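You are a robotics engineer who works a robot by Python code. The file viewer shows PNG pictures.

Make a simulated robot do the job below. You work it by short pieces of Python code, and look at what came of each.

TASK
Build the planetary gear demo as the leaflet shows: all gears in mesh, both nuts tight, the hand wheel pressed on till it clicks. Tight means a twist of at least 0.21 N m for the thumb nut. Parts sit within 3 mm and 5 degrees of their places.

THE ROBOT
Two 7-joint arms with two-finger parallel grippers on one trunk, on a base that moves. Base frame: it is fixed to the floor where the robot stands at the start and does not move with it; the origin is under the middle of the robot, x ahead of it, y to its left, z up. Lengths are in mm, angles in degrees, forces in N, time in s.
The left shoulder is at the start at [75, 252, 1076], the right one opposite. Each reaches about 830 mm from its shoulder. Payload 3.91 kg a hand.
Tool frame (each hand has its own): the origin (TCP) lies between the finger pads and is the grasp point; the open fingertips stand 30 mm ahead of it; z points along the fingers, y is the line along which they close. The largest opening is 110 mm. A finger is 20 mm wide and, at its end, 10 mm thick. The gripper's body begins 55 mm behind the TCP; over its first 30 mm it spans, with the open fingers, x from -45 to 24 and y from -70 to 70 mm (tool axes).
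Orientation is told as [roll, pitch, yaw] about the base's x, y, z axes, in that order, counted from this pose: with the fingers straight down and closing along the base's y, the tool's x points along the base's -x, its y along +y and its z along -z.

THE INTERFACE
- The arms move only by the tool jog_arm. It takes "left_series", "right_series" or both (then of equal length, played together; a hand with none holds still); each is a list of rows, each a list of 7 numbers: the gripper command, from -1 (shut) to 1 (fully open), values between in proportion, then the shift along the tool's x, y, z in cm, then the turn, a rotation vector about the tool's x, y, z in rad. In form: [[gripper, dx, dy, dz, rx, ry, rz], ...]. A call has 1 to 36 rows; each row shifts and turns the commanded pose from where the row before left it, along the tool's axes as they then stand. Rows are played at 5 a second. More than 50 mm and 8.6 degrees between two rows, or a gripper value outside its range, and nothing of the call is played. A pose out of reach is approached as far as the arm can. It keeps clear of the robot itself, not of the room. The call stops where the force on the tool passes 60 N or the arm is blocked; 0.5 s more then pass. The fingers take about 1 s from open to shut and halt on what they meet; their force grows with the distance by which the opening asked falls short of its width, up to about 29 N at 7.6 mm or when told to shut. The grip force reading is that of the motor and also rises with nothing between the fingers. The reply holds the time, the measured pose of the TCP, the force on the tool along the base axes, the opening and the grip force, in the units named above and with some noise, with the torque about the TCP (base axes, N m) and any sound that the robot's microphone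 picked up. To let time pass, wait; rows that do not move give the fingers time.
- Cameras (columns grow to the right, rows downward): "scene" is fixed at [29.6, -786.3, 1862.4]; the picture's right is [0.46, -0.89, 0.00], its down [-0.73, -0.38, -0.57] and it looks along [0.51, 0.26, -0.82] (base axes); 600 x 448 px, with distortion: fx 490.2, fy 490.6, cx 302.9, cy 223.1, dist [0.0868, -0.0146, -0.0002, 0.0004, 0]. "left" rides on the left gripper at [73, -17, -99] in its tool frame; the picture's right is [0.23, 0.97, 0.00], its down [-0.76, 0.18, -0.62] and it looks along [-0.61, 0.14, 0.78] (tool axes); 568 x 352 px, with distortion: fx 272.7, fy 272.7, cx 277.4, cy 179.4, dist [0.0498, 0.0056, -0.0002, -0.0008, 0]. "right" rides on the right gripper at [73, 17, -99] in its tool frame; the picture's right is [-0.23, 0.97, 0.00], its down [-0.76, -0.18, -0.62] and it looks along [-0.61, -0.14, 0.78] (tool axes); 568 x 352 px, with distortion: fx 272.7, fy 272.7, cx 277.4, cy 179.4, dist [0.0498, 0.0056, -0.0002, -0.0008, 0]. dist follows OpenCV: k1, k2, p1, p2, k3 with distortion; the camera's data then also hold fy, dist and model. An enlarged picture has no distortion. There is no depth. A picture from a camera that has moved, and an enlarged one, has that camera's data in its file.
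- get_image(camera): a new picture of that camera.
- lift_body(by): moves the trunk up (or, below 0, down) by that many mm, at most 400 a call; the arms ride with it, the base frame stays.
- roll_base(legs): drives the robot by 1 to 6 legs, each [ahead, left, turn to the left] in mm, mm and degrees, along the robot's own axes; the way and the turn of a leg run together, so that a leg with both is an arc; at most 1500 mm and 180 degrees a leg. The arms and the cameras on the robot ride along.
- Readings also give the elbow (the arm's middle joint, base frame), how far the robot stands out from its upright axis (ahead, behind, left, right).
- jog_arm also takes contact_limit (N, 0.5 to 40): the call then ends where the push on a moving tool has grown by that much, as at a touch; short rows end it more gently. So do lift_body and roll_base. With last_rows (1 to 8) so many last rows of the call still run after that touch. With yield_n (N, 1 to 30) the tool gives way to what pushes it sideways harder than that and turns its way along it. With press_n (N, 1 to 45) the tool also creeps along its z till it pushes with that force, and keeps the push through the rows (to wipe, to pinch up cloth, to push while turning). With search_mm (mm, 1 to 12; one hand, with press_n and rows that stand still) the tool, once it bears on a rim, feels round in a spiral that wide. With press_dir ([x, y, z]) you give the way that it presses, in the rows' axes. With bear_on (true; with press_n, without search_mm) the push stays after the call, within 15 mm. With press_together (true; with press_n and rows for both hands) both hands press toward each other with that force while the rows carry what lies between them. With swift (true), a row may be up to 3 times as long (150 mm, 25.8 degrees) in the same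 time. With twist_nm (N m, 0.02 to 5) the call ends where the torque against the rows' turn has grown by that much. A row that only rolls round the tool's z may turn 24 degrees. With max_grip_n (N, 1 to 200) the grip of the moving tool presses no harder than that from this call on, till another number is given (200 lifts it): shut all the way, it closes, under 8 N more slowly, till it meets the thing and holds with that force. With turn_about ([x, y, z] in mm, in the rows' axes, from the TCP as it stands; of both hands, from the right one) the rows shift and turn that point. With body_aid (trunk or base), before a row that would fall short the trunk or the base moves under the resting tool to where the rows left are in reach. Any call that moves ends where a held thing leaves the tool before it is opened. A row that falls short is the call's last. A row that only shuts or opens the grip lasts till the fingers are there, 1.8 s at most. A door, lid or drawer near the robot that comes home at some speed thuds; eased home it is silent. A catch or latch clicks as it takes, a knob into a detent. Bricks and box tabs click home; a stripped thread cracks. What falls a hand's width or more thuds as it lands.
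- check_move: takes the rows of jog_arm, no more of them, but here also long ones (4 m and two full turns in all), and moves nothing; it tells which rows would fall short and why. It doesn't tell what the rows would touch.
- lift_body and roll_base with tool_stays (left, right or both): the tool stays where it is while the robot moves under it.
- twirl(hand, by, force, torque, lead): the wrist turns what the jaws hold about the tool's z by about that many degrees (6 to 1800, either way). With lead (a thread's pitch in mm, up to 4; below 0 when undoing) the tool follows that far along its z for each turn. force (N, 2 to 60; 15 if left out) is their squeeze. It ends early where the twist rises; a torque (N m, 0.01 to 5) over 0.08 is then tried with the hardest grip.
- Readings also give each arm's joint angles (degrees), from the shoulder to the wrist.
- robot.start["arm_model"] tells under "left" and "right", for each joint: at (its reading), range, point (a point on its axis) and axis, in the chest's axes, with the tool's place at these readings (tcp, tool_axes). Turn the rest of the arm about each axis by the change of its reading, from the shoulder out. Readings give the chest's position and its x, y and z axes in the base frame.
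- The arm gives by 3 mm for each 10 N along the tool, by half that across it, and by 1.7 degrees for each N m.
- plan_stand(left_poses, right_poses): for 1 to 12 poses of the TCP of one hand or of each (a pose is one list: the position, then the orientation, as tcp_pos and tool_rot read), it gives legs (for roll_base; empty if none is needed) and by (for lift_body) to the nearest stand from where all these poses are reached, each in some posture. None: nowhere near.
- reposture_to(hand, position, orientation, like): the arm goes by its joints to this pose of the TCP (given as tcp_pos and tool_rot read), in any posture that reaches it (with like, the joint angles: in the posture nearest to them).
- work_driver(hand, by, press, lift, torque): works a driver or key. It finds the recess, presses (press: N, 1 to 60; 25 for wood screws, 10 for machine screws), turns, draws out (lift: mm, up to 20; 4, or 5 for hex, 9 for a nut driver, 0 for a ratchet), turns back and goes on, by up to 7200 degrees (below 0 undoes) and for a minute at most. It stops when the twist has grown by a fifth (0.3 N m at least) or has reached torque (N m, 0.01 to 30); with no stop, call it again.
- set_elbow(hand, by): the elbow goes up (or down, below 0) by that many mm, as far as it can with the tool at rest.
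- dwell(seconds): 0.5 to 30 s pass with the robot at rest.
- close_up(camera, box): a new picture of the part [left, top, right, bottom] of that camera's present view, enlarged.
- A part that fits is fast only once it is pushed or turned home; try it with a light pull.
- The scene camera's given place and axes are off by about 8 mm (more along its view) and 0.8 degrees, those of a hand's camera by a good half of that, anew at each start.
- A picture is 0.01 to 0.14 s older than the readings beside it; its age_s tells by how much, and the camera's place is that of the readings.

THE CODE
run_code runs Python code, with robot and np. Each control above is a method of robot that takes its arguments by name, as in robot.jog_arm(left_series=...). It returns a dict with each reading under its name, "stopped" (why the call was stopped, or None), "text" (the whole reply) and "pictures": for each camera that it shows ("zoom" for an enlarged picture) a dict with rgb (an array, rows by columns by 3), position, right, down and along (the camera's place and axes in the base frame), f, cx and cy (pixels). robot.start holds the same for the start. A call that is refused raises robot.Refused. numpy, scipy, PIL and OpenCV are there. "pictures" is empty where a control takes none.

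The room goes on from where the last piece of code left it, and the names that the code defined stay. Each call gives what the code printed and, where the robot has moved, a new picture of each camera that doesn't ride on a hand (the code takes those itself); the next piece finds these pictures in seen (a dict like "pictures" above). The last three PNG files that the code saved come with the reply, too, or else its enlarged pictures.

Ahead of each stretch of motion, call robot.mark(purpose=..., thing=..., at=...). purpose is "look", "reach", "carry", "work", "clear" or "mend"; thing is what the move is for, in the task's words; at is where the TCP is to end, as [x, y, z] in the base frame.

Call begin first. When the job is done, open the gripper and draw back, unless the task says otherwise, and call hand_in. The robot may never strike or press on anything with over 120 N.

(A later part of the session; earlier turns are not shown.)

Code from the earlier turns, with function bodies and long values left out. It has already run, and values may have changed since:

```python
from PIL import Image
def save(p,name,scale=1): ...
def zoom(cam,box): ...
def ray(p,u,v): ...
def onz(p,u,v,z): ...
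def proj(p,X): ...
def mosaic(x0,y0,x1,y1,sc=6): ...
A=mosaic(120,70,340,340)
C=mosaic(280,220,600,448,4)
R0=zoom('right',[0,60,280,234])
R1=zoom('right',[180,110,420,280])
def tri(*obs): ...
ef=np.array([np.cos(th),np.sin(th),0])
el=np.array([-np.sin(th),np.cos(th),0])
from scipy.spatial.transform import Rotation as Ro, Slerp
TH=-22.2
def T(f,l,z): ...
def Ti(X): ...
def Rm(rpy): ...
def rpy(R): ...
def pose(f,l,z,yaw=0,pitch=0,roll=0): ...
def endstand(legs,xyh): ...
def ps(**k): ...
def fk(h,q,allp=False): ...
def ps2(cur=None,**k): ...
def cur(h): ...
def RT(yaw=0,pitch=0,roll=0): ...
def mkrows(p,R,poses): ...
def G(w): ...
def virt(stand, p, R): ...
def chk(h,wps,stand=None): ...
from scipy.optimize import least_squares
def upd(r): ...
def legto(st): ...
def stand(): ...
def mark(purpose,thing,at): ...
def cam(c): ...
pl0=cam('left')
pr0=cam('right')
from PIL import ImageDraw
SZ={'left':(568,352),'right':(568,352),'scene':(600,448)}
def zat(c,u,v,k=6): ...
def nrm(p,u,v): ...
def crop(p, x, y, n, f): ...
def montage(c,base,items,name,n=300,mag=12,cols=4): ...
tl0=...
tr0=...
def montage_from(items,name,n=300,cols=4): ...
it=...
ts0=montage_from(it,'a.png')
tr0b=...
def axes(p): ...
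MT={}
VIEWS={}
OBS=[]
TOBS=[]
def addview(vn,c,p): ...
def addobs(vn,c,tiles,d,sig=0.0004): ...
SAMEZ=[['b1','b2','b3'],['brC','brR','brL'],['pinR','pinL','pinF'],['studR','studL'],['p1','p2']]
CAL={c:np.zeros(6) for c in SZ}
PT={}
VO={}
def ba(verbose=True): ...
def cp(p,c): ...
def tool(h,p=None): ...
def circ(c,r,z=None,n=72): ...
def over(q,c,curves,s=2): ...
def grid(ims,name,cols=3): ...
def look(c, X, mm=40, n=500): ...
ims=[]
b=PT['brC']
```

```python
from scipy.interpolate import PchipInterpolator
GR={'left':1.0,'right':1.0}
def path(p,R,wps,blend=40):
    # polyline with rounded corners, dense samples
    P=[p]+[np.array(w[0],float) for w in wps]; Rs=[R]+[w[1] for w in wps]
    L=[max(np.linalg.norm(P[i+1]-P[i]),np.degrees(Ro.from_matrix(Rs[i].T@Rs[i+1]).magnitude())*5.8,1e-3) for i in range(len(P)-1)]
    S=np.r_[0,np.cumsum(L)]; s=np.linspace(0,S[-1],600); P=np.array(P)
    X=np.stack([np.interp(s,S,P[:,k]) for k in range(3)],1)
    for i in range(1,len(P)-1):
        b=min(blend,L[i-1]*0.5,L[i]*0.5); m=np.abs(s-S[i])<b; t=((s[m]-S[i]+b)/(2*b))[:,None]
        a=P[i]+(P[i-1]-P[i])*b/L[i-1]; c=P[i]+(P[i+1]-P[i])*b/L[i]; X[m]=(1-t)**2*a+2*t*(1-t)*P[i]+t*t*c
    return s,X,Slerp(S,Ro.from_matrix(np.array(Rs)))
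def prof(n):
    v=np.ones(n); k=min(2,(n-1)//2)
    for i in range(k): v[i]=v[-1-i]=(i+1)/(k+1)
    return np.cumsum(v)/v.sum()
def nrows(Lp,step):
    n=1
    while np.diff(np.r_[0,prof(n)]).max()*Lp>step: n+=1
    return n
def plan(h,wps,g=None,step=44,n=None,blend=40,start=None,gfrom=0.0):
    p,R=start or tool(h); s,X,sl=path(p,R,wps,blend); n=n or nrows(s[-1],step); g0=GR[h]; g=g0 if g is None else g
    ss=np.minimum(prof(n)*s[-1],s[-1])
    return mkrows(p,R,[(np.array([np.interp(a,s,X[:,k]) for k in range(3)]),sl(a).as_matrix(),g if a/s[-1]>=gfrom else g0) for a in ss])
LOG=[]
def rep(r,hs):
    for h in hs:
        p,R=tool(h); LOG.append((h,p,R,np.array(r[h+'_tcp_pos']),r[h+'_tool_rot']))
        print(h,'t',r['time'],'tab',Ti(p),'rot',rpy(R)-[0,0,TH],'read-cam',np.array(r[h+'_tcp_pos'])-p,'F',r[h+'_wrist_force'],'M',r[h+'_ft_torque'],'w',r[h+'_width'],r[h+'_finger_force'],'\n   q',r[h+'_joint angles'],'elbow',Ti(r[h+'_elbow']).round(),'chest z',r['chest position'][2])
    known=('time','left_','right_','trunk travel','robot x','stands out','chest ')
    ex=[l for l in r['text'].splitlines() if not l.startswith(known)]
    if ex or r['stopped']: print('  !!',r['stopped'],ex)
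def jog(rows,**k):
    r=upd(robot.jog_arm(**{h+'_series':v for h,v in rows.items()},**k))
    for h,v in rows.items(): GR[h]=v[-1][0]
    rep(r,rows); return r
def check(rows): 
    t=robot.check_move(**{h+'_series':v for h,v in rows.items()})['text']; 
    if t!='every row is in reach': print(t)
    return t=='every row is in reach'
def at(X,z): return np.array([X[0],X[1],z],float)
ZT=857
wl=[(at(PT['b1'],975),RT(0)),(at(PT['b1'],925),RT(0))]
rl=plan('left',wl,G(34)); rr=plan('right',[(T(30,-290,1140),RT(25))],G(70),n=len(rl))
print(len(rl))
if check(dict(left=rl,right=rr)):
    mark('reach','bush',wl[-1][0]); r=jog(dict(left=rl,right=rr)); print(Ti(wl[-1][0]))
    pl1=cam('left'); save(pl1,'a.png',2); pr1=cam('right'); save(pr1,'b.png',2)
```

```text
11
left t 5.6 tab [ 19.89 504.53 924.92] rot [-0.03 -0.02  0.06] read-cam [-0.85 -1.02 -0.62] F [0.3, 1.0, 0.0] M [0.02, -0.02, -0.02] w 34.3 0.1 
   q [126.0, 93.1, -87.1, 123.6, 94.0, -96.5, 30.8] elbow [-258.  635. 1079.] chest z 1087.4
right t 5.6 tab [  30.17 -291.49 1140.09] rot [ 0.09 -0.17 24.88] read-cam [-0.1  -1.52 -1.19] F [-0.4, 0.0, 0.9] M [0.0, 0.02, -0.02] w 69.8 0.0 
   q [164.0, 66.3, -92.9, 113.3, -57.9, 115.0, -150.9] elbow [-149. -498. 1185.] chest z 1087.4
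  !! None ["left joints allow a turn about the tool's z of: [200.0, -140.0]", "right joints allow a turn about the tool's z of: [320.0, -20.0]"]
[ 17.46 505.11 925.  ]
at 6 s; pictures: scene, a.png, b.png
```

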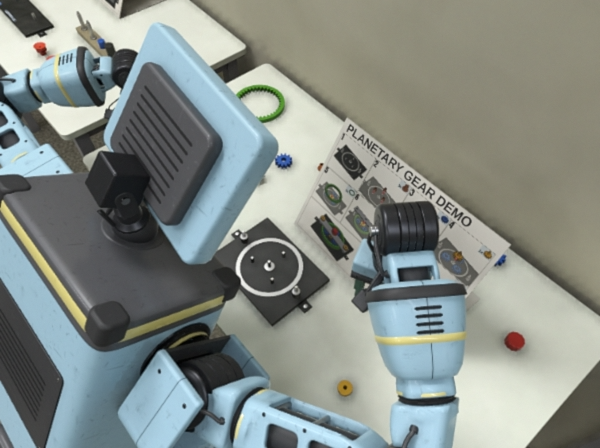

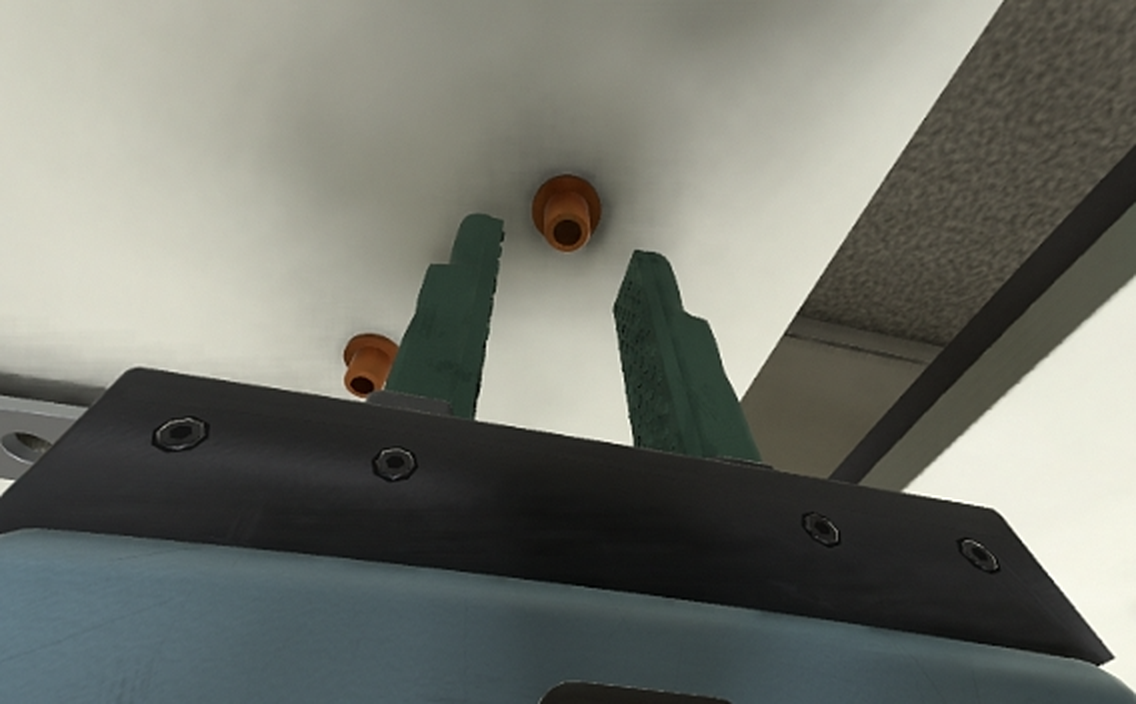

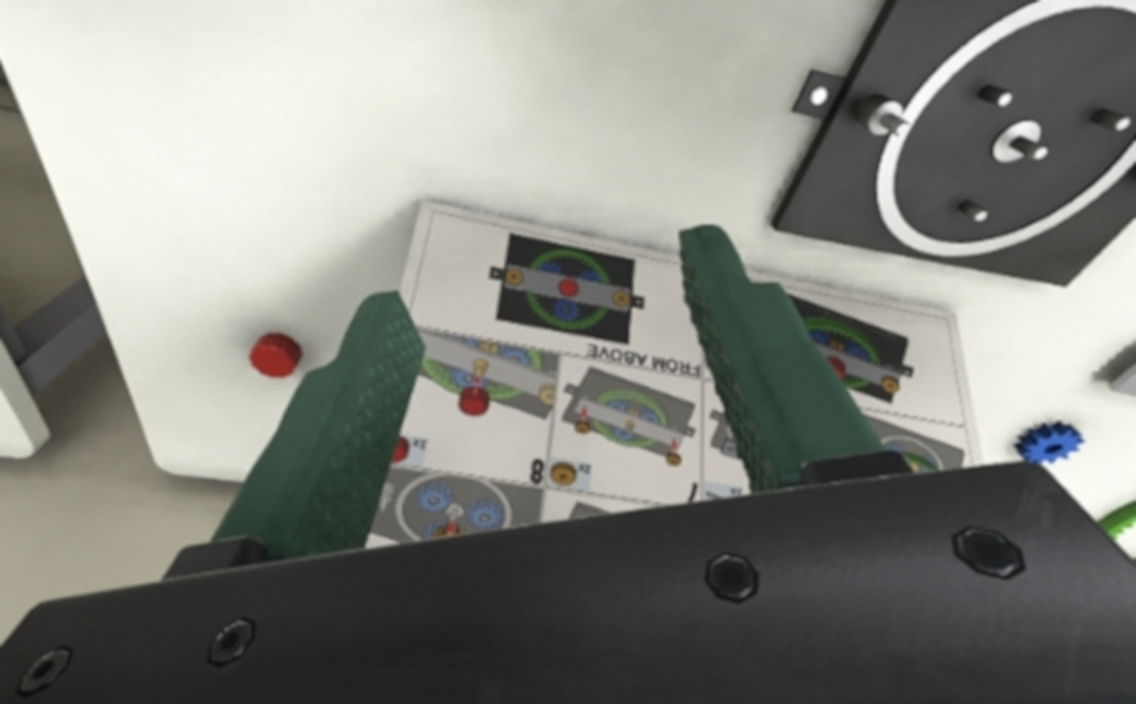

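```python
from scipy.ndimage import map_coordinates, gaussian_filter1d
def sample(qq,X):
    uv=proj(qq,X.reshape(-1,3)); im=qq['rgb'].astype(float)
    return np.stack([map_coordinates(im[...,k],[uv[:,1],uv[:,0]],order=1,mode='nearest') for k in range(3)],-1).reshape(X.shape[:-1]+(3,))
def fitc(q,c,X,r,pol,srch=3.0,ang=None,fixr=False,ch=None):
    # pol=+1: brighter outside; -1: brighter inside; 0 any
    qq=cp(q,c); X=np.array(X,float); a=np.radians(np.arange(0,360,4) if ang is None else np.array(ang)); U=np.stack([np.cos(a),np.sin(a),0*a],1)
    def val(P):
        s=sample(qq,P); return ch(s) if ch else np.log(s.mean(-1)+10)
    g=np.arange(-srch,srch+0.01,0.2); D=np.stack(np.meshgrid(g,g,[0.]),-1).reshape(-1,1,3)
    d=val(X+D+U*(r+0.3))-val(X+D+U*(r-0.3)); d=np.abs(d) if pol==0 else d*pol
    X=X+D[np.argmax(np.sqrt(np.clip(d,0,None)).mean(1)),0]
    for it in range(2):
        t=np.arange(-0.6,0.601,0.02); v=val(X+U[:,None]*(r+t)[None,:,None]); dv=gaussian_filter1d(v,4,axis=1,order=1); dv=np.abs(dv) if pol==0 else dv*pol
        k=dv.argmax(1); E=X+U*(r+t[k])[:,None]; w=dv.max(1); ok=w>0.25*np.median(w)
        s=least_squares(lambda x:np.r_[np.linalg.norm(E[ok,:2]-x[:2],axis=1)-(r if fixr else x[2]),0.001*(x[2]-r)],[X[0],X[1],r],loss='cauchy',f_scale=0.05)
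        X[:2]=s.x[:2]; r=s.x[2]
    return X,r,np.median(np.abs(s.fun))
RAD={'b':(4.2,1),'pin':(3,-1),'stud':(2.9,-1),'p':(7.25,1),'brC':(9,1),'brR':(4.75,1),'brL':(4.75,1),'nut':(4.2,1)}
def radof(n):
    for k in ['pin','stud','brC','brR','brL','nut','b','p']:
        if n.startswith(k): return RAD[k]
def measure(c,vn,names,add=True,srch=3.0):
    ims=[]
    for n in names:
        r,pol=radof(n); q=look(c,PT[n],r*2+14,300); X,rr,e=fitc(q,c,PT[n],r,pol,srch); print(c,n,Ti(X),'d',Ti(X)-Ti(PT[n]),'r %.2f e %.3f'%(rr,e))
        ims.append(over(q,c,[circ(X,rr,n=36)],1))
        if add:
            addview(vn,c,q); OBS[:]=[o for o in OBS if (o[0],o[1])!=(vn,n)]; OBS.append((vn,n,nrm(q,*proj(cp(q,c),X)[0]),0.0004))
    return ims
ims=measure('left','l1',['b1','b2'])+measure('right','r1',['pinC','pinR','pinL','pinF','p2'])
grid(ims,'a.png',4)
tl1=montage('left',pl1,{k:(u/2,v/2) for k,(u,v) in dict(tipA=(503,220),tipC=(636,250),tipD=(613,305)).items()},'b.png')
ba()
```

```text
left b1 [ 19.25 506.35 874.72] d [1.78 1.24 0.  ] r 4.26 e 0.001
left b2 [ 95.93 447.92 874.73] d [2.41 1.01 0.  ] r 4.24 e 0.018
right pinC [ 12.36   0.19 892.83] d [0.64 1.55 0.  ] r 2.94 e 0.024
right pinR [ -9.15 -36.02 886.91] d [0.6  1.56 0.  ] r 2.94 e 0.021
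right pinL [ -8.23  36.76 886.91] d [0.66 1.43 0.  ] r 2.94 e 0.037
right pinF [ 54.46  -0.48 886.91] d [0.73 1.45 0.  ] r 2.96 e 0.041
right p2 [250.87 230.8  870.89] d [1.48 0.83 0.  ] r 7.06 e 0.093
cost 15.507175649597626 hw 9.58364024514225 tz 29.847013332884547
left [-2.25  3.14 -0.53 -0.13  0.17 -0.13] [0.35 0.54 0.49 0.16 0.11 0.08]
right [ 3.34 -5.5   8.19 -0.19 -0.02  0.05] [0.22 0.41 0.47 0.09 0.07 0.05]
scene [-4.06  6.72  4.45  0.27  0.8   0.62] [2.09 2.44 2.   0.13 0.1  0.08]
b1 [ 18.59 505.98 875.58] [0.46 0.4  0.8 ]
b2 [ 94.78 447.96 875.58] [0.51 0.39 0.79]
b3 [313.86 147.99 875.58] [0.89 0.58 0.8 ]
brC [156.19 327.63 875.79] [0.62 0.4  0.83]
brL [157.52 422.82 875.79] [0.67 0.47 0.84]
brR [155.04 232.59 875.79] [0.6  0.4  0.83]
nut [ -48.64 -311.57  871.93] [0.61 0.73 0.97]
p1 [-98.4  259.32 871.74] [0.91 0.78 0.87]
p2 [250.71 231.01 871.74] [0.78 0.47 0.87]
pinC [ 12.28  -0.75 893.98] [0.47 0.4  0.75]
pinF [ 54.29  -1.27 888.  ] [0.53 0.41 0.74]
pinL [ -8.25  35.88 887.97] [0.46 0.42 0.74]
pinR [ -9.15 -36.88 887.98] [0.46 0.4  0.74]
studL [ 13.52  94.34 908.74] [0.51 0.43 0.85]
studR [ 11.25 -95.71 908.74] [0.49 0.45 0.84]
l0 [ 0.16  0.02  0.08  0.01 -0.02 -0.  ]
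r0 [ 0.19  0.26  0.11  0.03 -0.04 -0.04]
r00 [ 0.04 -0.    0.21 -0.03 -0.01  0.02]
l1 [-0.28 -0.1  -0.18  0.    0.02 -0.01]
r1 [-0.11 -0.18 -0.21 -0.02  0.02  0.03]
big []
tips [-0.21  0.51 -0.06  0.54  0.2  -0.22  0.19 -0.71 -0.06 -0.06  0.29 -0.87 -0.14 -0.12 -0.14  0.81]
at 6 s; pictures: a.png, b.png
```

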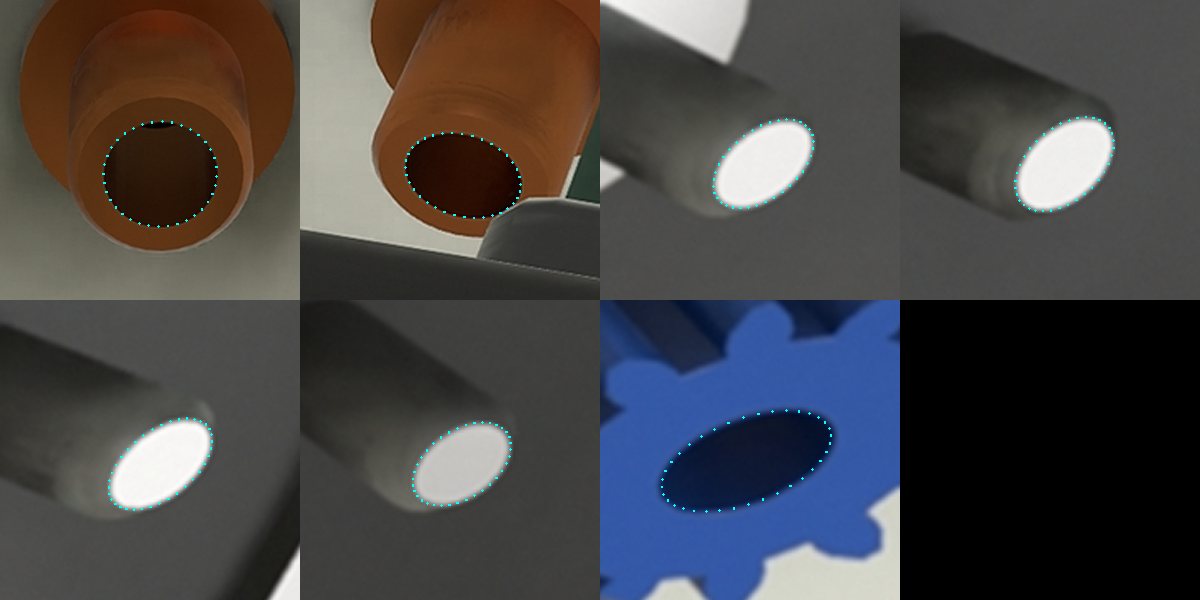

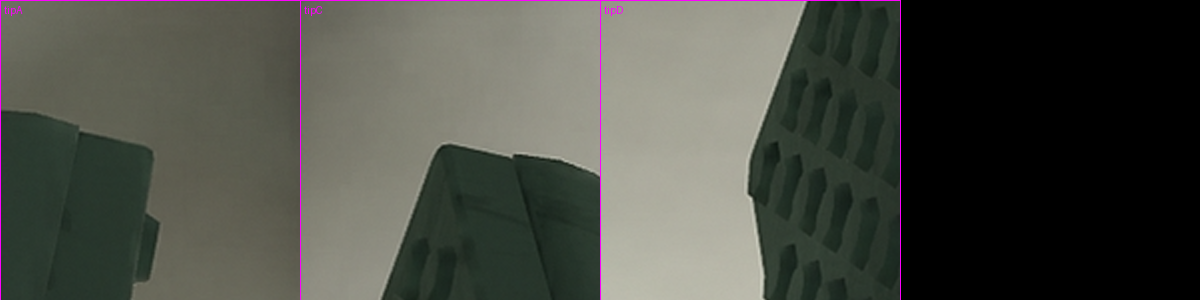

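```python
ZT=858
def still(g,n=1): return [[float(g),0,0,0,0,0,0] for _ in range(n)]
tg=at(PT['b1']-VO['l1'][:3],ZT+35)
mark('reach','bush',tg)
r=jog(dict(left=plan('left',[(tg,RT(0))],step=14)+still(-1)))
print(Ti(tg))
p,R=tool('left'); q=look('left',p+R@[0,0,26],44,600)
b=PT['b1']; grid([over(q,'left',[circ(b,4.25),circ(b,11,b[2]-14.5)],1.2)],'a.png')
```

```text
left t 7.2 tab [ 17.13 505.87 892.  ] rot [0.02 0.16 0.12] read-cam [-1.  -1.4  0.4] F [-0.2, 0.4, 1.2] M [-0.04, -0.01, 0.0] w 13.0 29.2 
   q [122.3, 93.9, -89.5, 124.1, 90.8, -91.2, 30.3] elbow [-262.  635. 1074.] chest z 1087.4
  !! None ["left joints allow a turn about the tool's z of: [200.0, -140.0]"]
[ 18.82 506.18 893.  ]
at 7 s; pictures: scene, a.png
```

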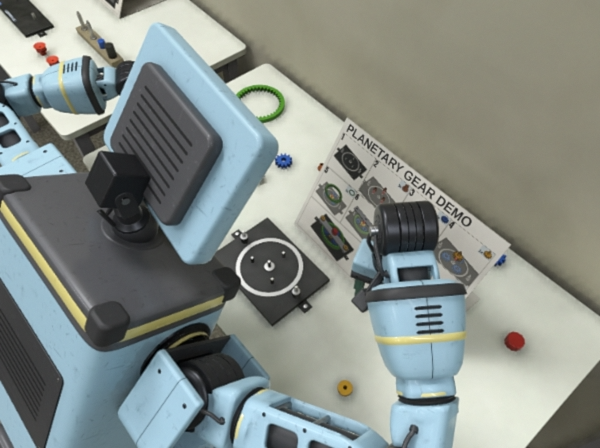

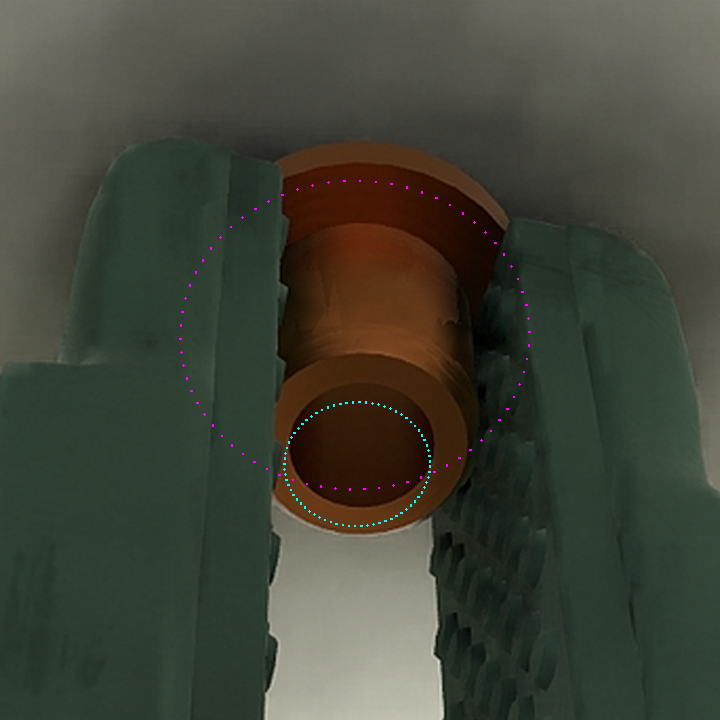

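```python
def held(h,pt,r,pol,rtrue=None,ang=None,srch=3.0,ch=None,mm=None):
    # circle on a held part, centre guessed at pt (tool frame); returns centre in the tool frame
    p,R=tool(h); X=p+R@np.array(pt,float); q=look(h,X,mm or 2*r+14,400); X,rr,e=fitc(q,h,X,r,pol,srch,ang,ch=ch); im=over(q,h,[circ(X,rr,n=36)],1)
    o=cp(q,h)['position']; a=R.T@(X-p); print('held',a,'r %.3f e %.3f'%(rr,e),end=' ')
    if rtrue: a=R.T@(o+(X-o)*rtrue/rr-p); print('by size',a,end='')
    print(); return a,im
hb,im=held('left',[0,0,17],4.25,1,4.24)
tg=at(PT['pinF'],888+35+10)
p,R=tool('left')
rows=dict(left=plan('left',[(at(p,975),RT(-2)),(at(tg,975),RT(-20)),(tg,RT(-20))]))
if check(rows):
    mark('carry','bush',tg); r=jog(rows); print(Ti(tg))
    save(cam('left'),'a.png',2)
    hb,im=held('left',hb,4.25,1,4.24)
    grid([im,over(look('right',PT['pinF']+[0,0,8],60,400),'right',[],1),over(look('scene',PT['pinF']+[0,0,8],60,400),'scene',[],1)],'b.png')
```

```text
held [-0.53  0.12 17.  ] r 4.224 e 0.003 by size [-0.8   0.19 17.45]
left t 11.2 tab [ 51.94  -1.73 934.03] rot [ -0.07  -0.12 -20.32] read-cam [ 2.67 -0.27  0.97] F [0.4, -0.1, -0.5] M [-0.01, -0.03, -0.04] w 12.3 29.2 
   q [127.5, 6.3, -87.7, 103.4, 96.5, -91.4, 77.1] elbow [  62.  308. 1115.] chest z 1087.1
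  !! None ["left joints allow a turn about the tool's z of: [250.0, -120.0]"]
[ 54.29  -1.27 933.  ]
held [-0.58  3.29 17.45] r 4.298 e 0.255 by size [ 0.38  2.99 15.85]
at 11 s; pictures: scene, a.png, b.png
```

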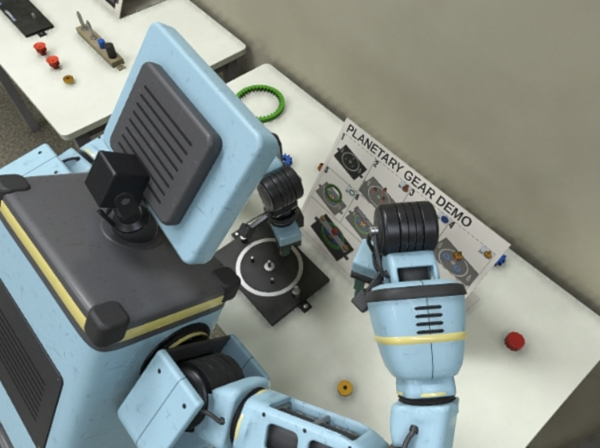

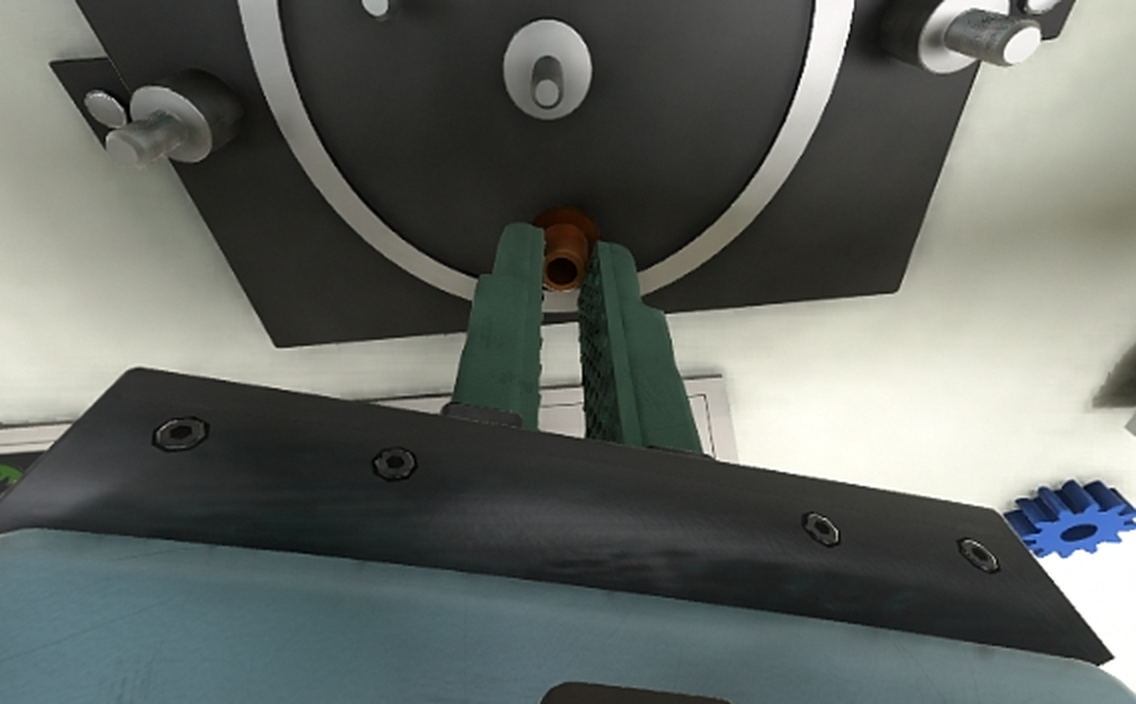

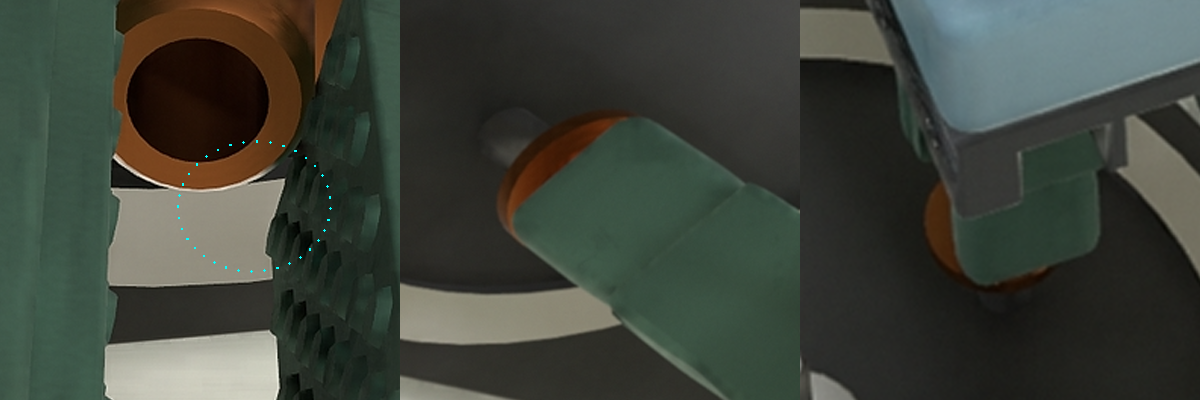

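```python
hb2,im=held('left',[-0.8,0.2,27],4.25,1,4.24)
p,R=tool('left'); X=p+R@hb2
cv=[circ(X,4.25),circ(X,11,X[2]-14.5),circ(X,11,X[2]-17.5),circ(PT['pinF'],4,870)]
grid([over(look('left',X-[0,0,6],44,600),'left',cv,1),over(look('right',X-[0,0,10],60,600),'right',cv,1),over(look('scene',X-[0,0,10],60,600),'scene',cv,1)],'a.png')
ims=measure('left','l2',['pinC','studR','studL'],srch=5); grid(ims,'b.png')
```

```text
held [ 0.07 -0.05 27.  ] r 4.157 e 0.037 by size [-1.34  0.32 29.57]
left pinC [ 11.32  -0.55 893.98] d [-0.95  0.2   0.  ] r 2.80 e 0.003
left studR [ 10.15 -95.27 908.74] d [-1.09  0.44  0.  ] r 3.01 e 0.028
left studL [ 12.58  93.92 908.74] d [-0.95 -0.42  0.  ] r 2.99 e 0.017
at 11 s; pictures: a.png, b.png
```

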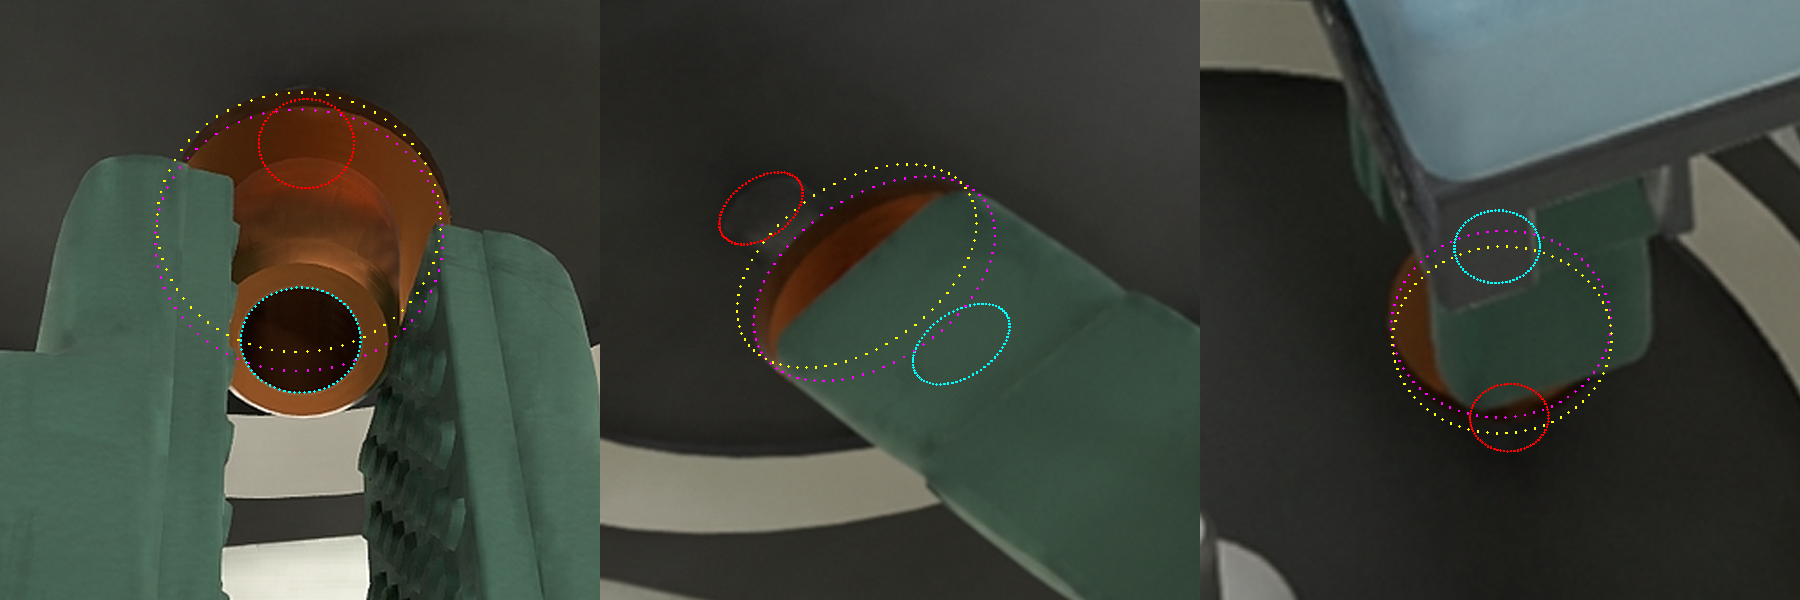

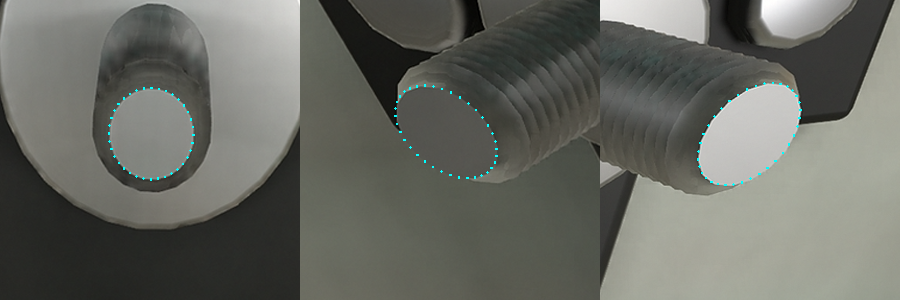

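```python
ba()
qL=look('left',X-[0,0,6],32,800);qR=look('right',X-[0,0,10],40,800);qS=look('scene',X-[0,0,10],40,800)
def gam(q): return Image.fromarray((255*(q['rgb']/255.)**0.55).astype(np.uint8))
grid([gam(qL),gam(qR)],'a.png');grid([gam(qS)],'b.png')
```

```text
cost 17.71192863290771 hw 9.579029228583464 tz 29.849446810141856
left [-2.28  3.42 -0.49 -0.03  0.18 -0.11] [0.29 0.48 0.48 0.13 0.09 0.06]
right [ 3.36 -5.38  8.21 -0.13 -0.03  0.07] [0.21 0.39 0.46 0.08 0.06 0.05]
scene [-4.13  6.76  4.83  0.25  0.79  0.66] [1.76 2.41 1.91 0.12 0.09 0.07]
b1 [ 18.42 506.04 875.31] [0.49 0.39 0.76]
b2 [ 94.59 447.95 875.3 ] [0.51 0.37 0.75]
b3 [313.35 147.85 875.3 ] [0.72 0.51 0.76]
brC [155.87 327.49 875.61] [0.56 0.37 0.77]
brL [157.23 422.65 875.61] [0.64 0.44 0.78]
brR [154.68 232.48 875.61] [0.51 0.35 0.77]
nut [ -49.23 -311.42  871.86] [0.5  0.63 0.9 ]
p1 [-98.56 259.35 871.42] [0.89 0.77 0.82]
p2 [250.33 230.87 871.42] [0.66 0.41 0.82]
pinC [ 11.93  -0.59 893.62] [0.35 0.31 0.69]
pinF [ 53.9   -1.24 887.75] [0.4  0.33 0.69]
pinL [ -8.63  35.97 887.73] [0.36 0.33 0.69]
pinR [ -9.55 -36.8  887.74] [0.35 0.32 0.69]
studL [ 13.18  94.35 908.6 ] [0.37 0.34 0.7 ]
studR [ 10.75 -95.67 908.6 ] [0.36 0.36 0.7 ]
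l0 [ 0.21 -0.01  0.   -0.   -0.02 -0.02]
r0 [ 0.1   0.33 -0.02  0.03 -0.03 -0.05]
r00 [ 0.06  0.03  0.21 -0.02 -0.01  0.02]
l1 [-0.49  0.   -0.23  0.01  0.03 -0.02]
r1 [-0.28 -0.16 -0.24 -0.02  0.03  0.03]
l2 [ 0.35 -0.18  0.31 -0.   -0.02  0.02]
big []
tips [-0.19  0.39 -0.08  0.45  0.12 -0.36  0.19 -0.8  -0.05  0.15  0.28 -0.66 -0.18 -0.11 -0.13  0.82]
at 11 s; pictures: a.png, b.png
```

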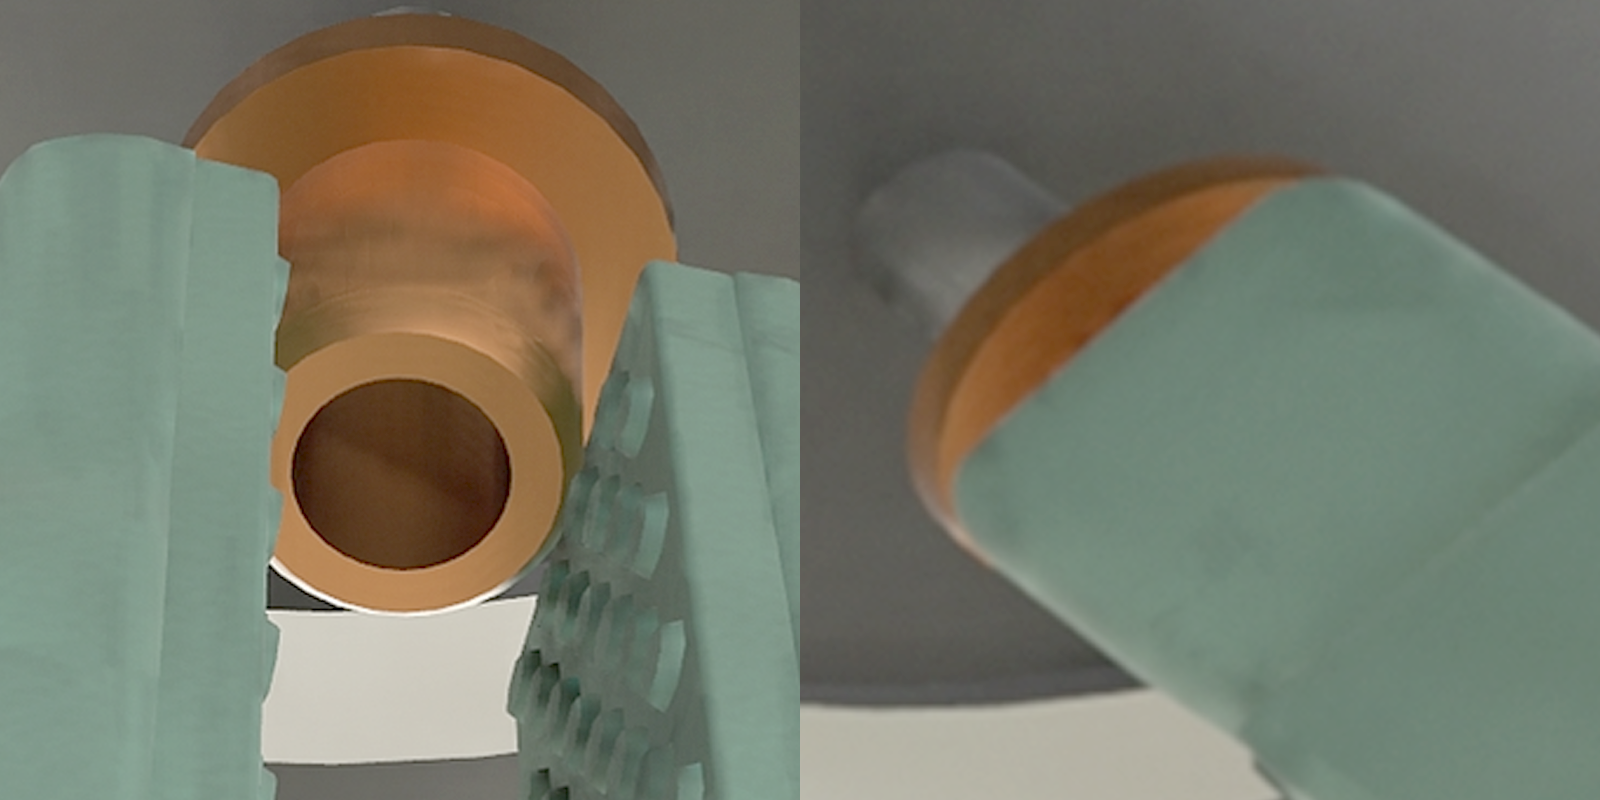

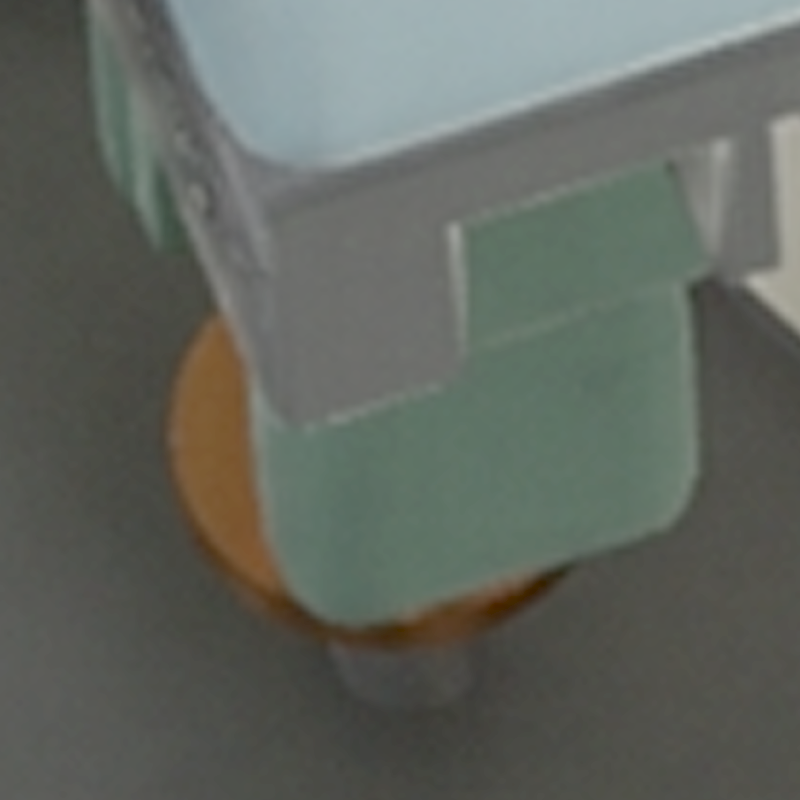

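```python
def cv_(q,c,vn=None,do=None):
    qq=cp(q,c)
    if vn in VO:
        qq['position']=qq['position']+VO[vn][:3]; Rv=Ro.from_rotvec(np.radians(VO[vn][3:])).as_matrix()
        for k in ['right','down','along']: qq[k]=Rv@qq[k]
    if do is not None: qq['position']=qq['position']+do
    return qq
def fitbody(data,X0,refine=5,tiltsig=10,free=None):
    # data: (corrected picture, r, dz, points, sigma mm); axis nearly vertical
    def rad(qq,x,r,dz,uv):
        n=np.array([np.tan(np.radians(x[3])),np.tan(np.radians(x[4])),1]);n/=np.linalg.norm(n); c=x[:3]+n*dz
        uv=np.array(uv,float); d=((uv[:,:1]-qq['cx'])/qq['f'])*qq['right']+((uv[:,1:]-qq['cy'])/qq['f'])*qq['down']+qq['along']
        P=qq['position']+d*(((c-qq['position'])@n)/(d@n))[:,None]; return np.linalg.norm(P-c,axis=1)-r
    x=np.r_[X0,0,0]; data=[list(d) for d in data]
    for it in range(3):
        s=least_squares(lambda x:np.r_[np.concatenate([rad(d[0],x,d[1],d[2],d[3])/d[4] for d in data]),x[3:]/tiltsig],x,loss='soft_l1'); x=s.x
        if it==2 or not refine: break
        for d in data:
            uv=np.array(d[3],float); r0=rad(d[0],x,d[1],d[2],uv); g=np.stack([rad(d[0],x,d[1],d[2],uv+e)-r0 for e in ([1,0],[0,1])],1); g/=np.linalg.norm(g,axis=1)[:,None]
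            t=np.arange(-refine,refine+.01,0.25); tn=np.stack([-g[:,1],g[:,0]],1); im=d[0]['rgb'].astype(float); v=0
            for o in range(-3,4):
                P=uv[:,None]+g[:,None]*t[None,:,None]+tn[:,None]*o; v=v+np.stack([map_coordinates(im[...,k],[P[...,1],P[...,0]],order=1,mode='nearest') for k in range(3)],-1)
            d[3]=uv+g*t[np.linalg.norm(gaussian_filter1d(v,5,axis=1,order=1),axis=-1).argmax(1)][:,None]
    for d in data: print('   ',d[1],d[2],rad(d[0],x,d[1],d[2],d[3]))
    return x
a,b_,c_=cv_(qL,'left','l2'),cv_(qR,'right','r1'),cv_(qS,'scene')
sh=lambda P:[(u-800,v) for u,v in P]
dl=[(a,4.24,0,[(402,379),(511,475),(401,569),(292,473),(324,407),(479,408),(478,542),(324,541)],0.02),(a,11,-14.5,[(410,46),(300,72),(230,122),(520,68),(600,120),(655,190)],0.05),(a,11,-17.5,[(300,40),(220,100),(520,35),(600,90),(655,160)],0.1),(a,7,-14.5,[(420,139),(320,168),(510,170),(565,230)],0.1)]
ds=[(b_,11,-14.5,sh([(1250,175),(1150,197),(1050,265),(980,350),(943,440)]),0.2),(b_,11,-17.5,sh([(1250,157),(1150,172),(1050,228),(980,295),(915,400)]),0.2),(c_,11,-14.5,[(170,430),(185,365),(215,320),(190,515),(250,585)],0.2),(c_,11,-17.5,[(400,648),(500,620),(320,638)],0.2)]
p,R=tool('left');p=p+VO['l2'][:3]
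for dd in (dl,dl+ds):
    x=fitbody(dd,X); print(Ti(x[:3]),x[3:],'tool',R.T@(x[:3]-p),R.T@np.r_[x[3:],0])
# reference: the bush b2 seen from the scene camera at the start gives its true heights
for n,q,c,vn,d in [('b1',tl0['b1'],'left','l0',None)]:
    b=PT[n]; qq=cv_(q,c,vn); im=Image.fromarray(q['rgb']).resize((1200,1200),Image.BICUBIC);dr=ImageDraw.Draw(im)
    for cvv,col in [(circ(b,4.25),'cyan'),(circ(b,7,b[2]-15),'cyan'),(circ(b,11,b[2]-15),'cyan'),(circ(b,11,b[2]-18),'blue')]:
        for u,v in (proj(qq,cvv)+0.5)*4-0.5: dr.ellipse([u-1.5,v-1.5,u+1.5,v+1.5],fill=col)
    im.save('a.png')
```

```text
4.24 0 [-0.01  0.    0.01  0.01  0.01  0.01 -0.   -0.  ]
    11 -14.5 [ 0.    0.01 -0.61  0.    0.01 -0.04]
    11 -17.5 [ 0.04  0.02  0.01  0.02 -0.02]
    7 -14.5 [0.01 0.02 0.01 0.02]
[ 53.15  -1.92 905.94] [-0.65 -2.46] tool [-0.76  0.18 28.4 ] [-1.18 -2.25  0.01]
    4.24 0 [-0.01  0.    0.01  0.01  0.01  0.01 -0.   -0.  ]
    11 -14.5 [ 0.    0.01 -0.61  0.01  0.02 -0.03]
    11 -17.5 [ 0.03  0.02  0.02  0.03 -0.01]
    7 -14.5 [0.02 0.01 0.01 0.03]
    11 -14.5 [-0.09  0.26 -0.08 -0.03  0.  ]
    11 -17.5 [-0.23 -0.11 -0.11 -0.17  0.03]
    11 -14.5 [-0.05 -0.05 -0.12 -0.06  0.15]
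    11 -17.5 [0.14 0.18 0.22]
[ 53.17  -1.92 905.92] [-0.63 -2.43] tool [-0.77  0.19 28.43] [-1.18 -2.21  0.01]
at 11 s; pictures: a.png
```

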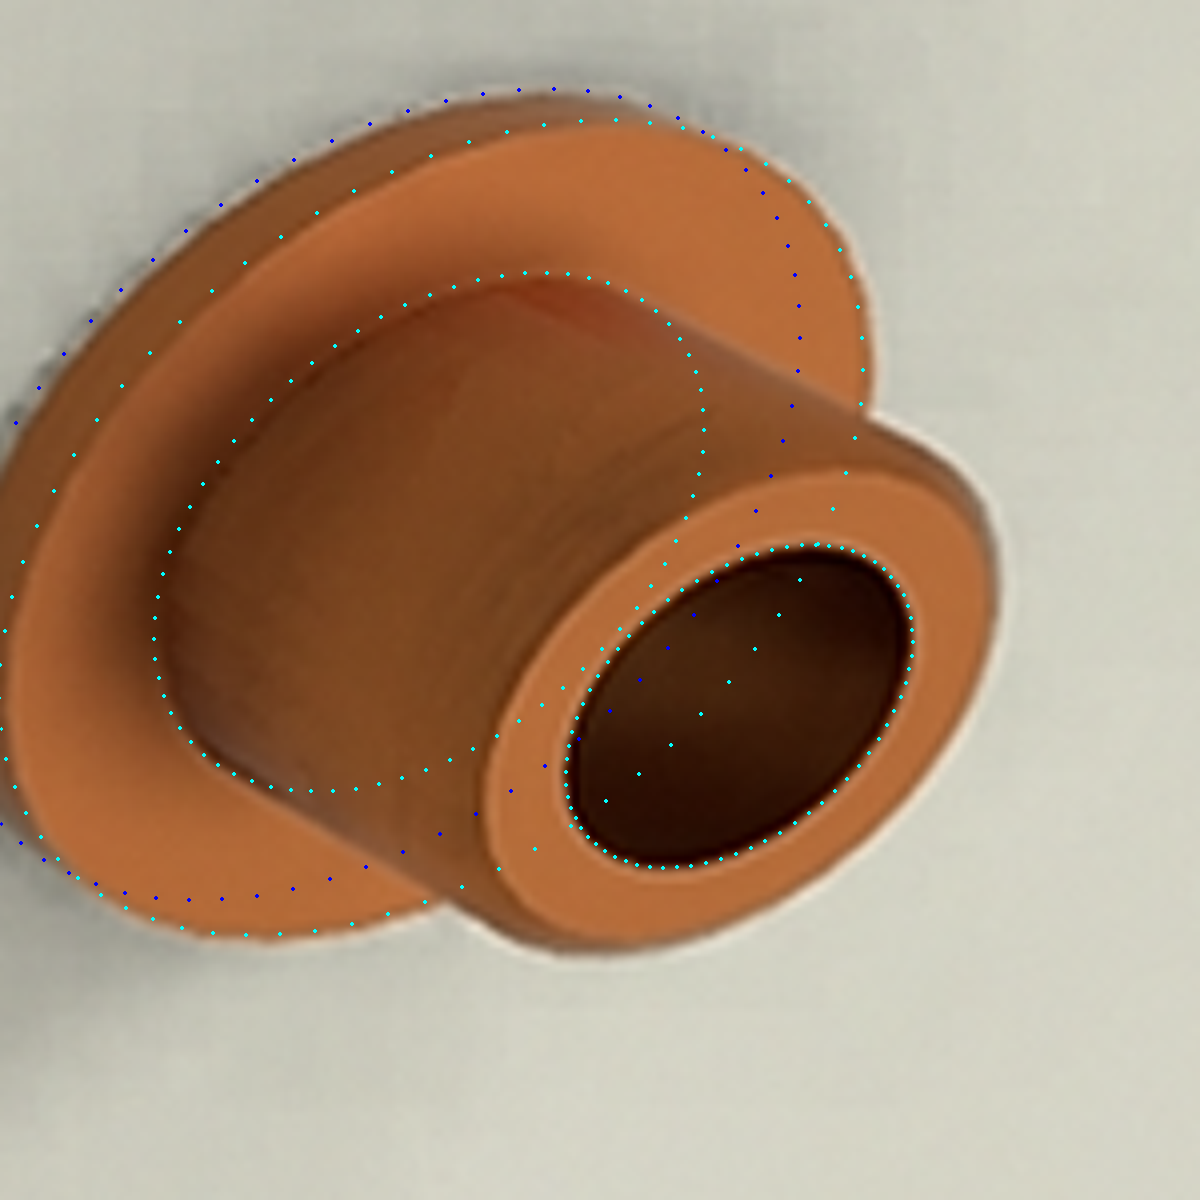

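```python
def intool(qq,p,R,u,v,ax,val):
    o,d=ray(qq,u,v);o=R.T@(o-p);d=R.T@d;return o+d*(val-o[ax])/d[ax]
print('tips',intool(a,p,R,279,177,0,9.58),intool(a,p,R,643,258,0,9.58))
def rel(h,d,dR=None):
    p,R=tool(h); return p+d[0]*ef+d[1]*el+np.array([0,0,d[2]]),(R if dR is None else dR)
w=[rel('left',[0.75,0.2,-1]),rel('left',[0.75,0.6,-6]),rel('left',[0.75,0.65,-18.5])]
mark('carry','bush',w[-1][0])
r=jog(dict(left=mkrows(*tool('left'),[(q,Q,-1) for q,Q in w])),contact_limit=6,max_grip_n=12)
hb,im=held('left',[-0.8,0.2,28],4.25,1,4.24)
b=PT['pinF'];cv=[circ(b,4.25),circ(b,11,b[2]-15),circ(b,11,b[2]-18)]
grid([over(look(c,b-[0,0,6],44,600),c,cv,1) for c in ['left','right','scene']],'a.png')
```

```text
tips [ 9.58 -6.96 29.76] [ 9.58  6.96 29.68]
left t 12.5 tab [ 53.88  -0.74 914.69] rot [  0.1   -0.2  -20.36] read-cam [-0.81 -0.75  1.91] F [0.6, 0.2, 0.6] M [-0.05, -0.03, 0.0] w 13.3 12.3 
   q [125.7, 6.4, -89.2, 103.8, 94.4, -90.2, 77.1] elbow [  64.  308. 1102.] chest z 1087.1
  !! None ["left joints allow a turn about the tool's z of: [250.0, -90.0]"]
held [-0.56  0.18 28.  ] r 4.215 e 0.002 by size [-0.98  0.3  28.77]
at 12 s; pictures: scene, a.png
```

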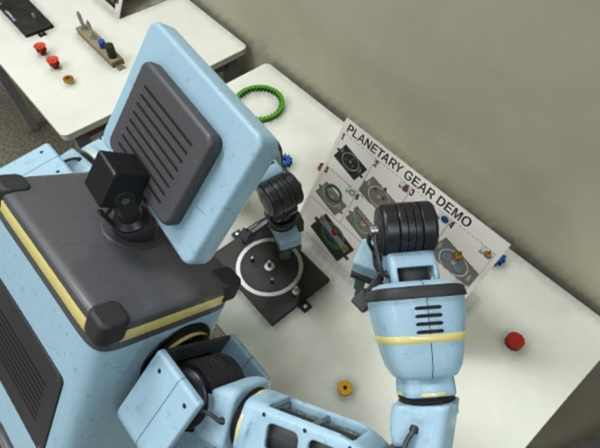

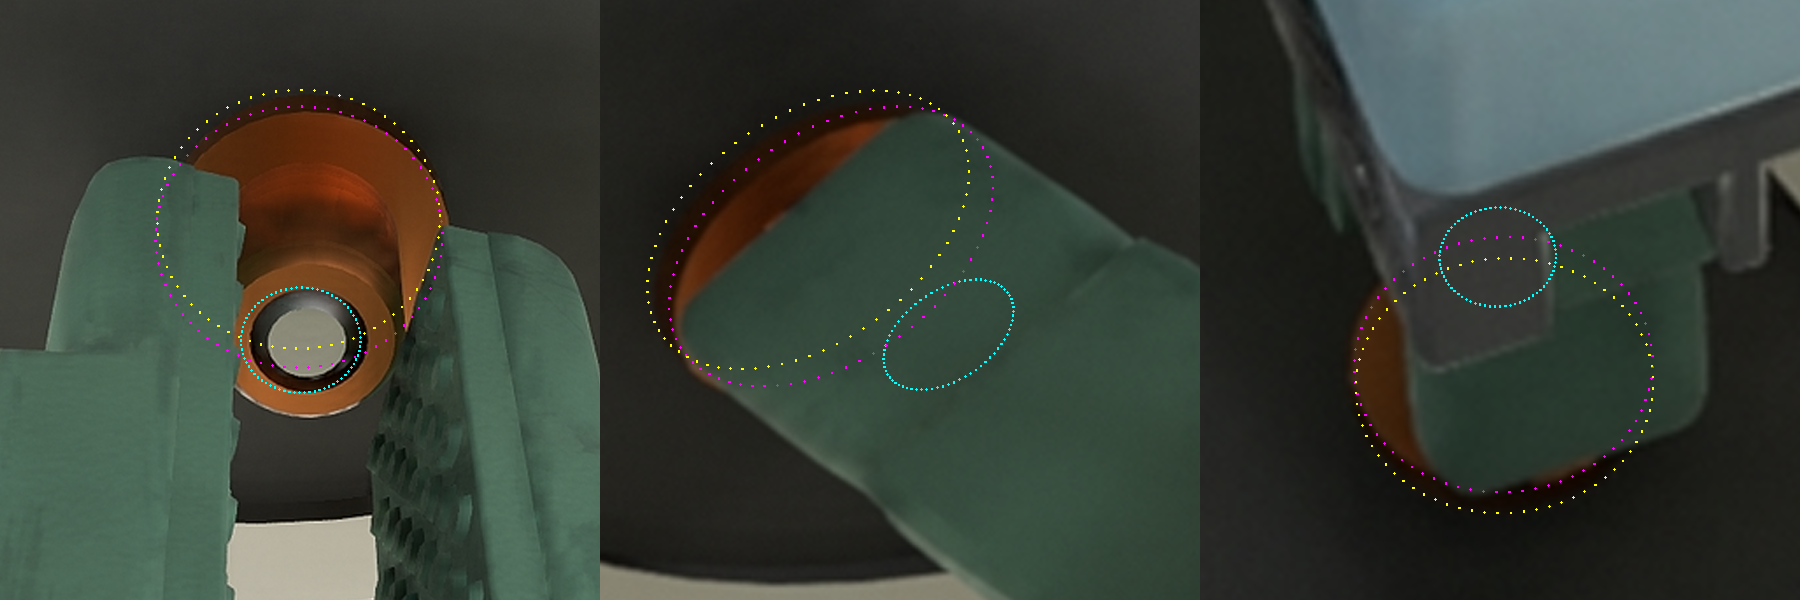

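```python
def best(h):
    p,R=tool(h);q,Q=cur(h); return (p+q)/2,Ro.from_matrix([R,Q]).mean().as_matrix()
ZT=857.6
p,R=best('left'); tg=at(PT['b2'],ZT+36)
rows=still(G(30)); GR['left']=G(30)
rows+=plan('left',[(at(p,975),RT(-20)),(at(tg,975),RT(-5)),(tg,RT(-5))],start=(p,R))
if check(dict(left=rows)):
    mark('reach','bush',tg); r=jog(dict(left=rows)); print(Ti(tg))
    grid(measure('left','l3',['b2']),'a.png'); hb,im=held('left',[0,0,18],4.25,1,4.24)
```

```text
left t 16.5 tab [ 92.86 447.87 891.5 ] rot [-0.11  0.05 -5.11] read-cam [ 1.3  -0.09  2.2 ] F [-0.7, 0.4, 0.3] M [0.0, 0.03, 0.0] w 29.9 0.0 
   q [121.2, 76.9, -88.4, 115.5, 90.6, -91.2, 33.5] elbow [-165.  616. 1077.] chest z 1086.6
  !! None ["left joints allow a turn about the tool's z of: [200.0, -130.0]"]
[ 94.59 447.95 893.6 ]
left b2 [ 92.97 446.73 875.3 ] d [-1.63 -1.22  0.  ] r 4.17 e 0.003
held [-1.31 -0.83 18.  ] r 4.235 e 0.002 by size [-1.41 -0.8  18.16]
at 17 s; pictures: scene, a.png
```

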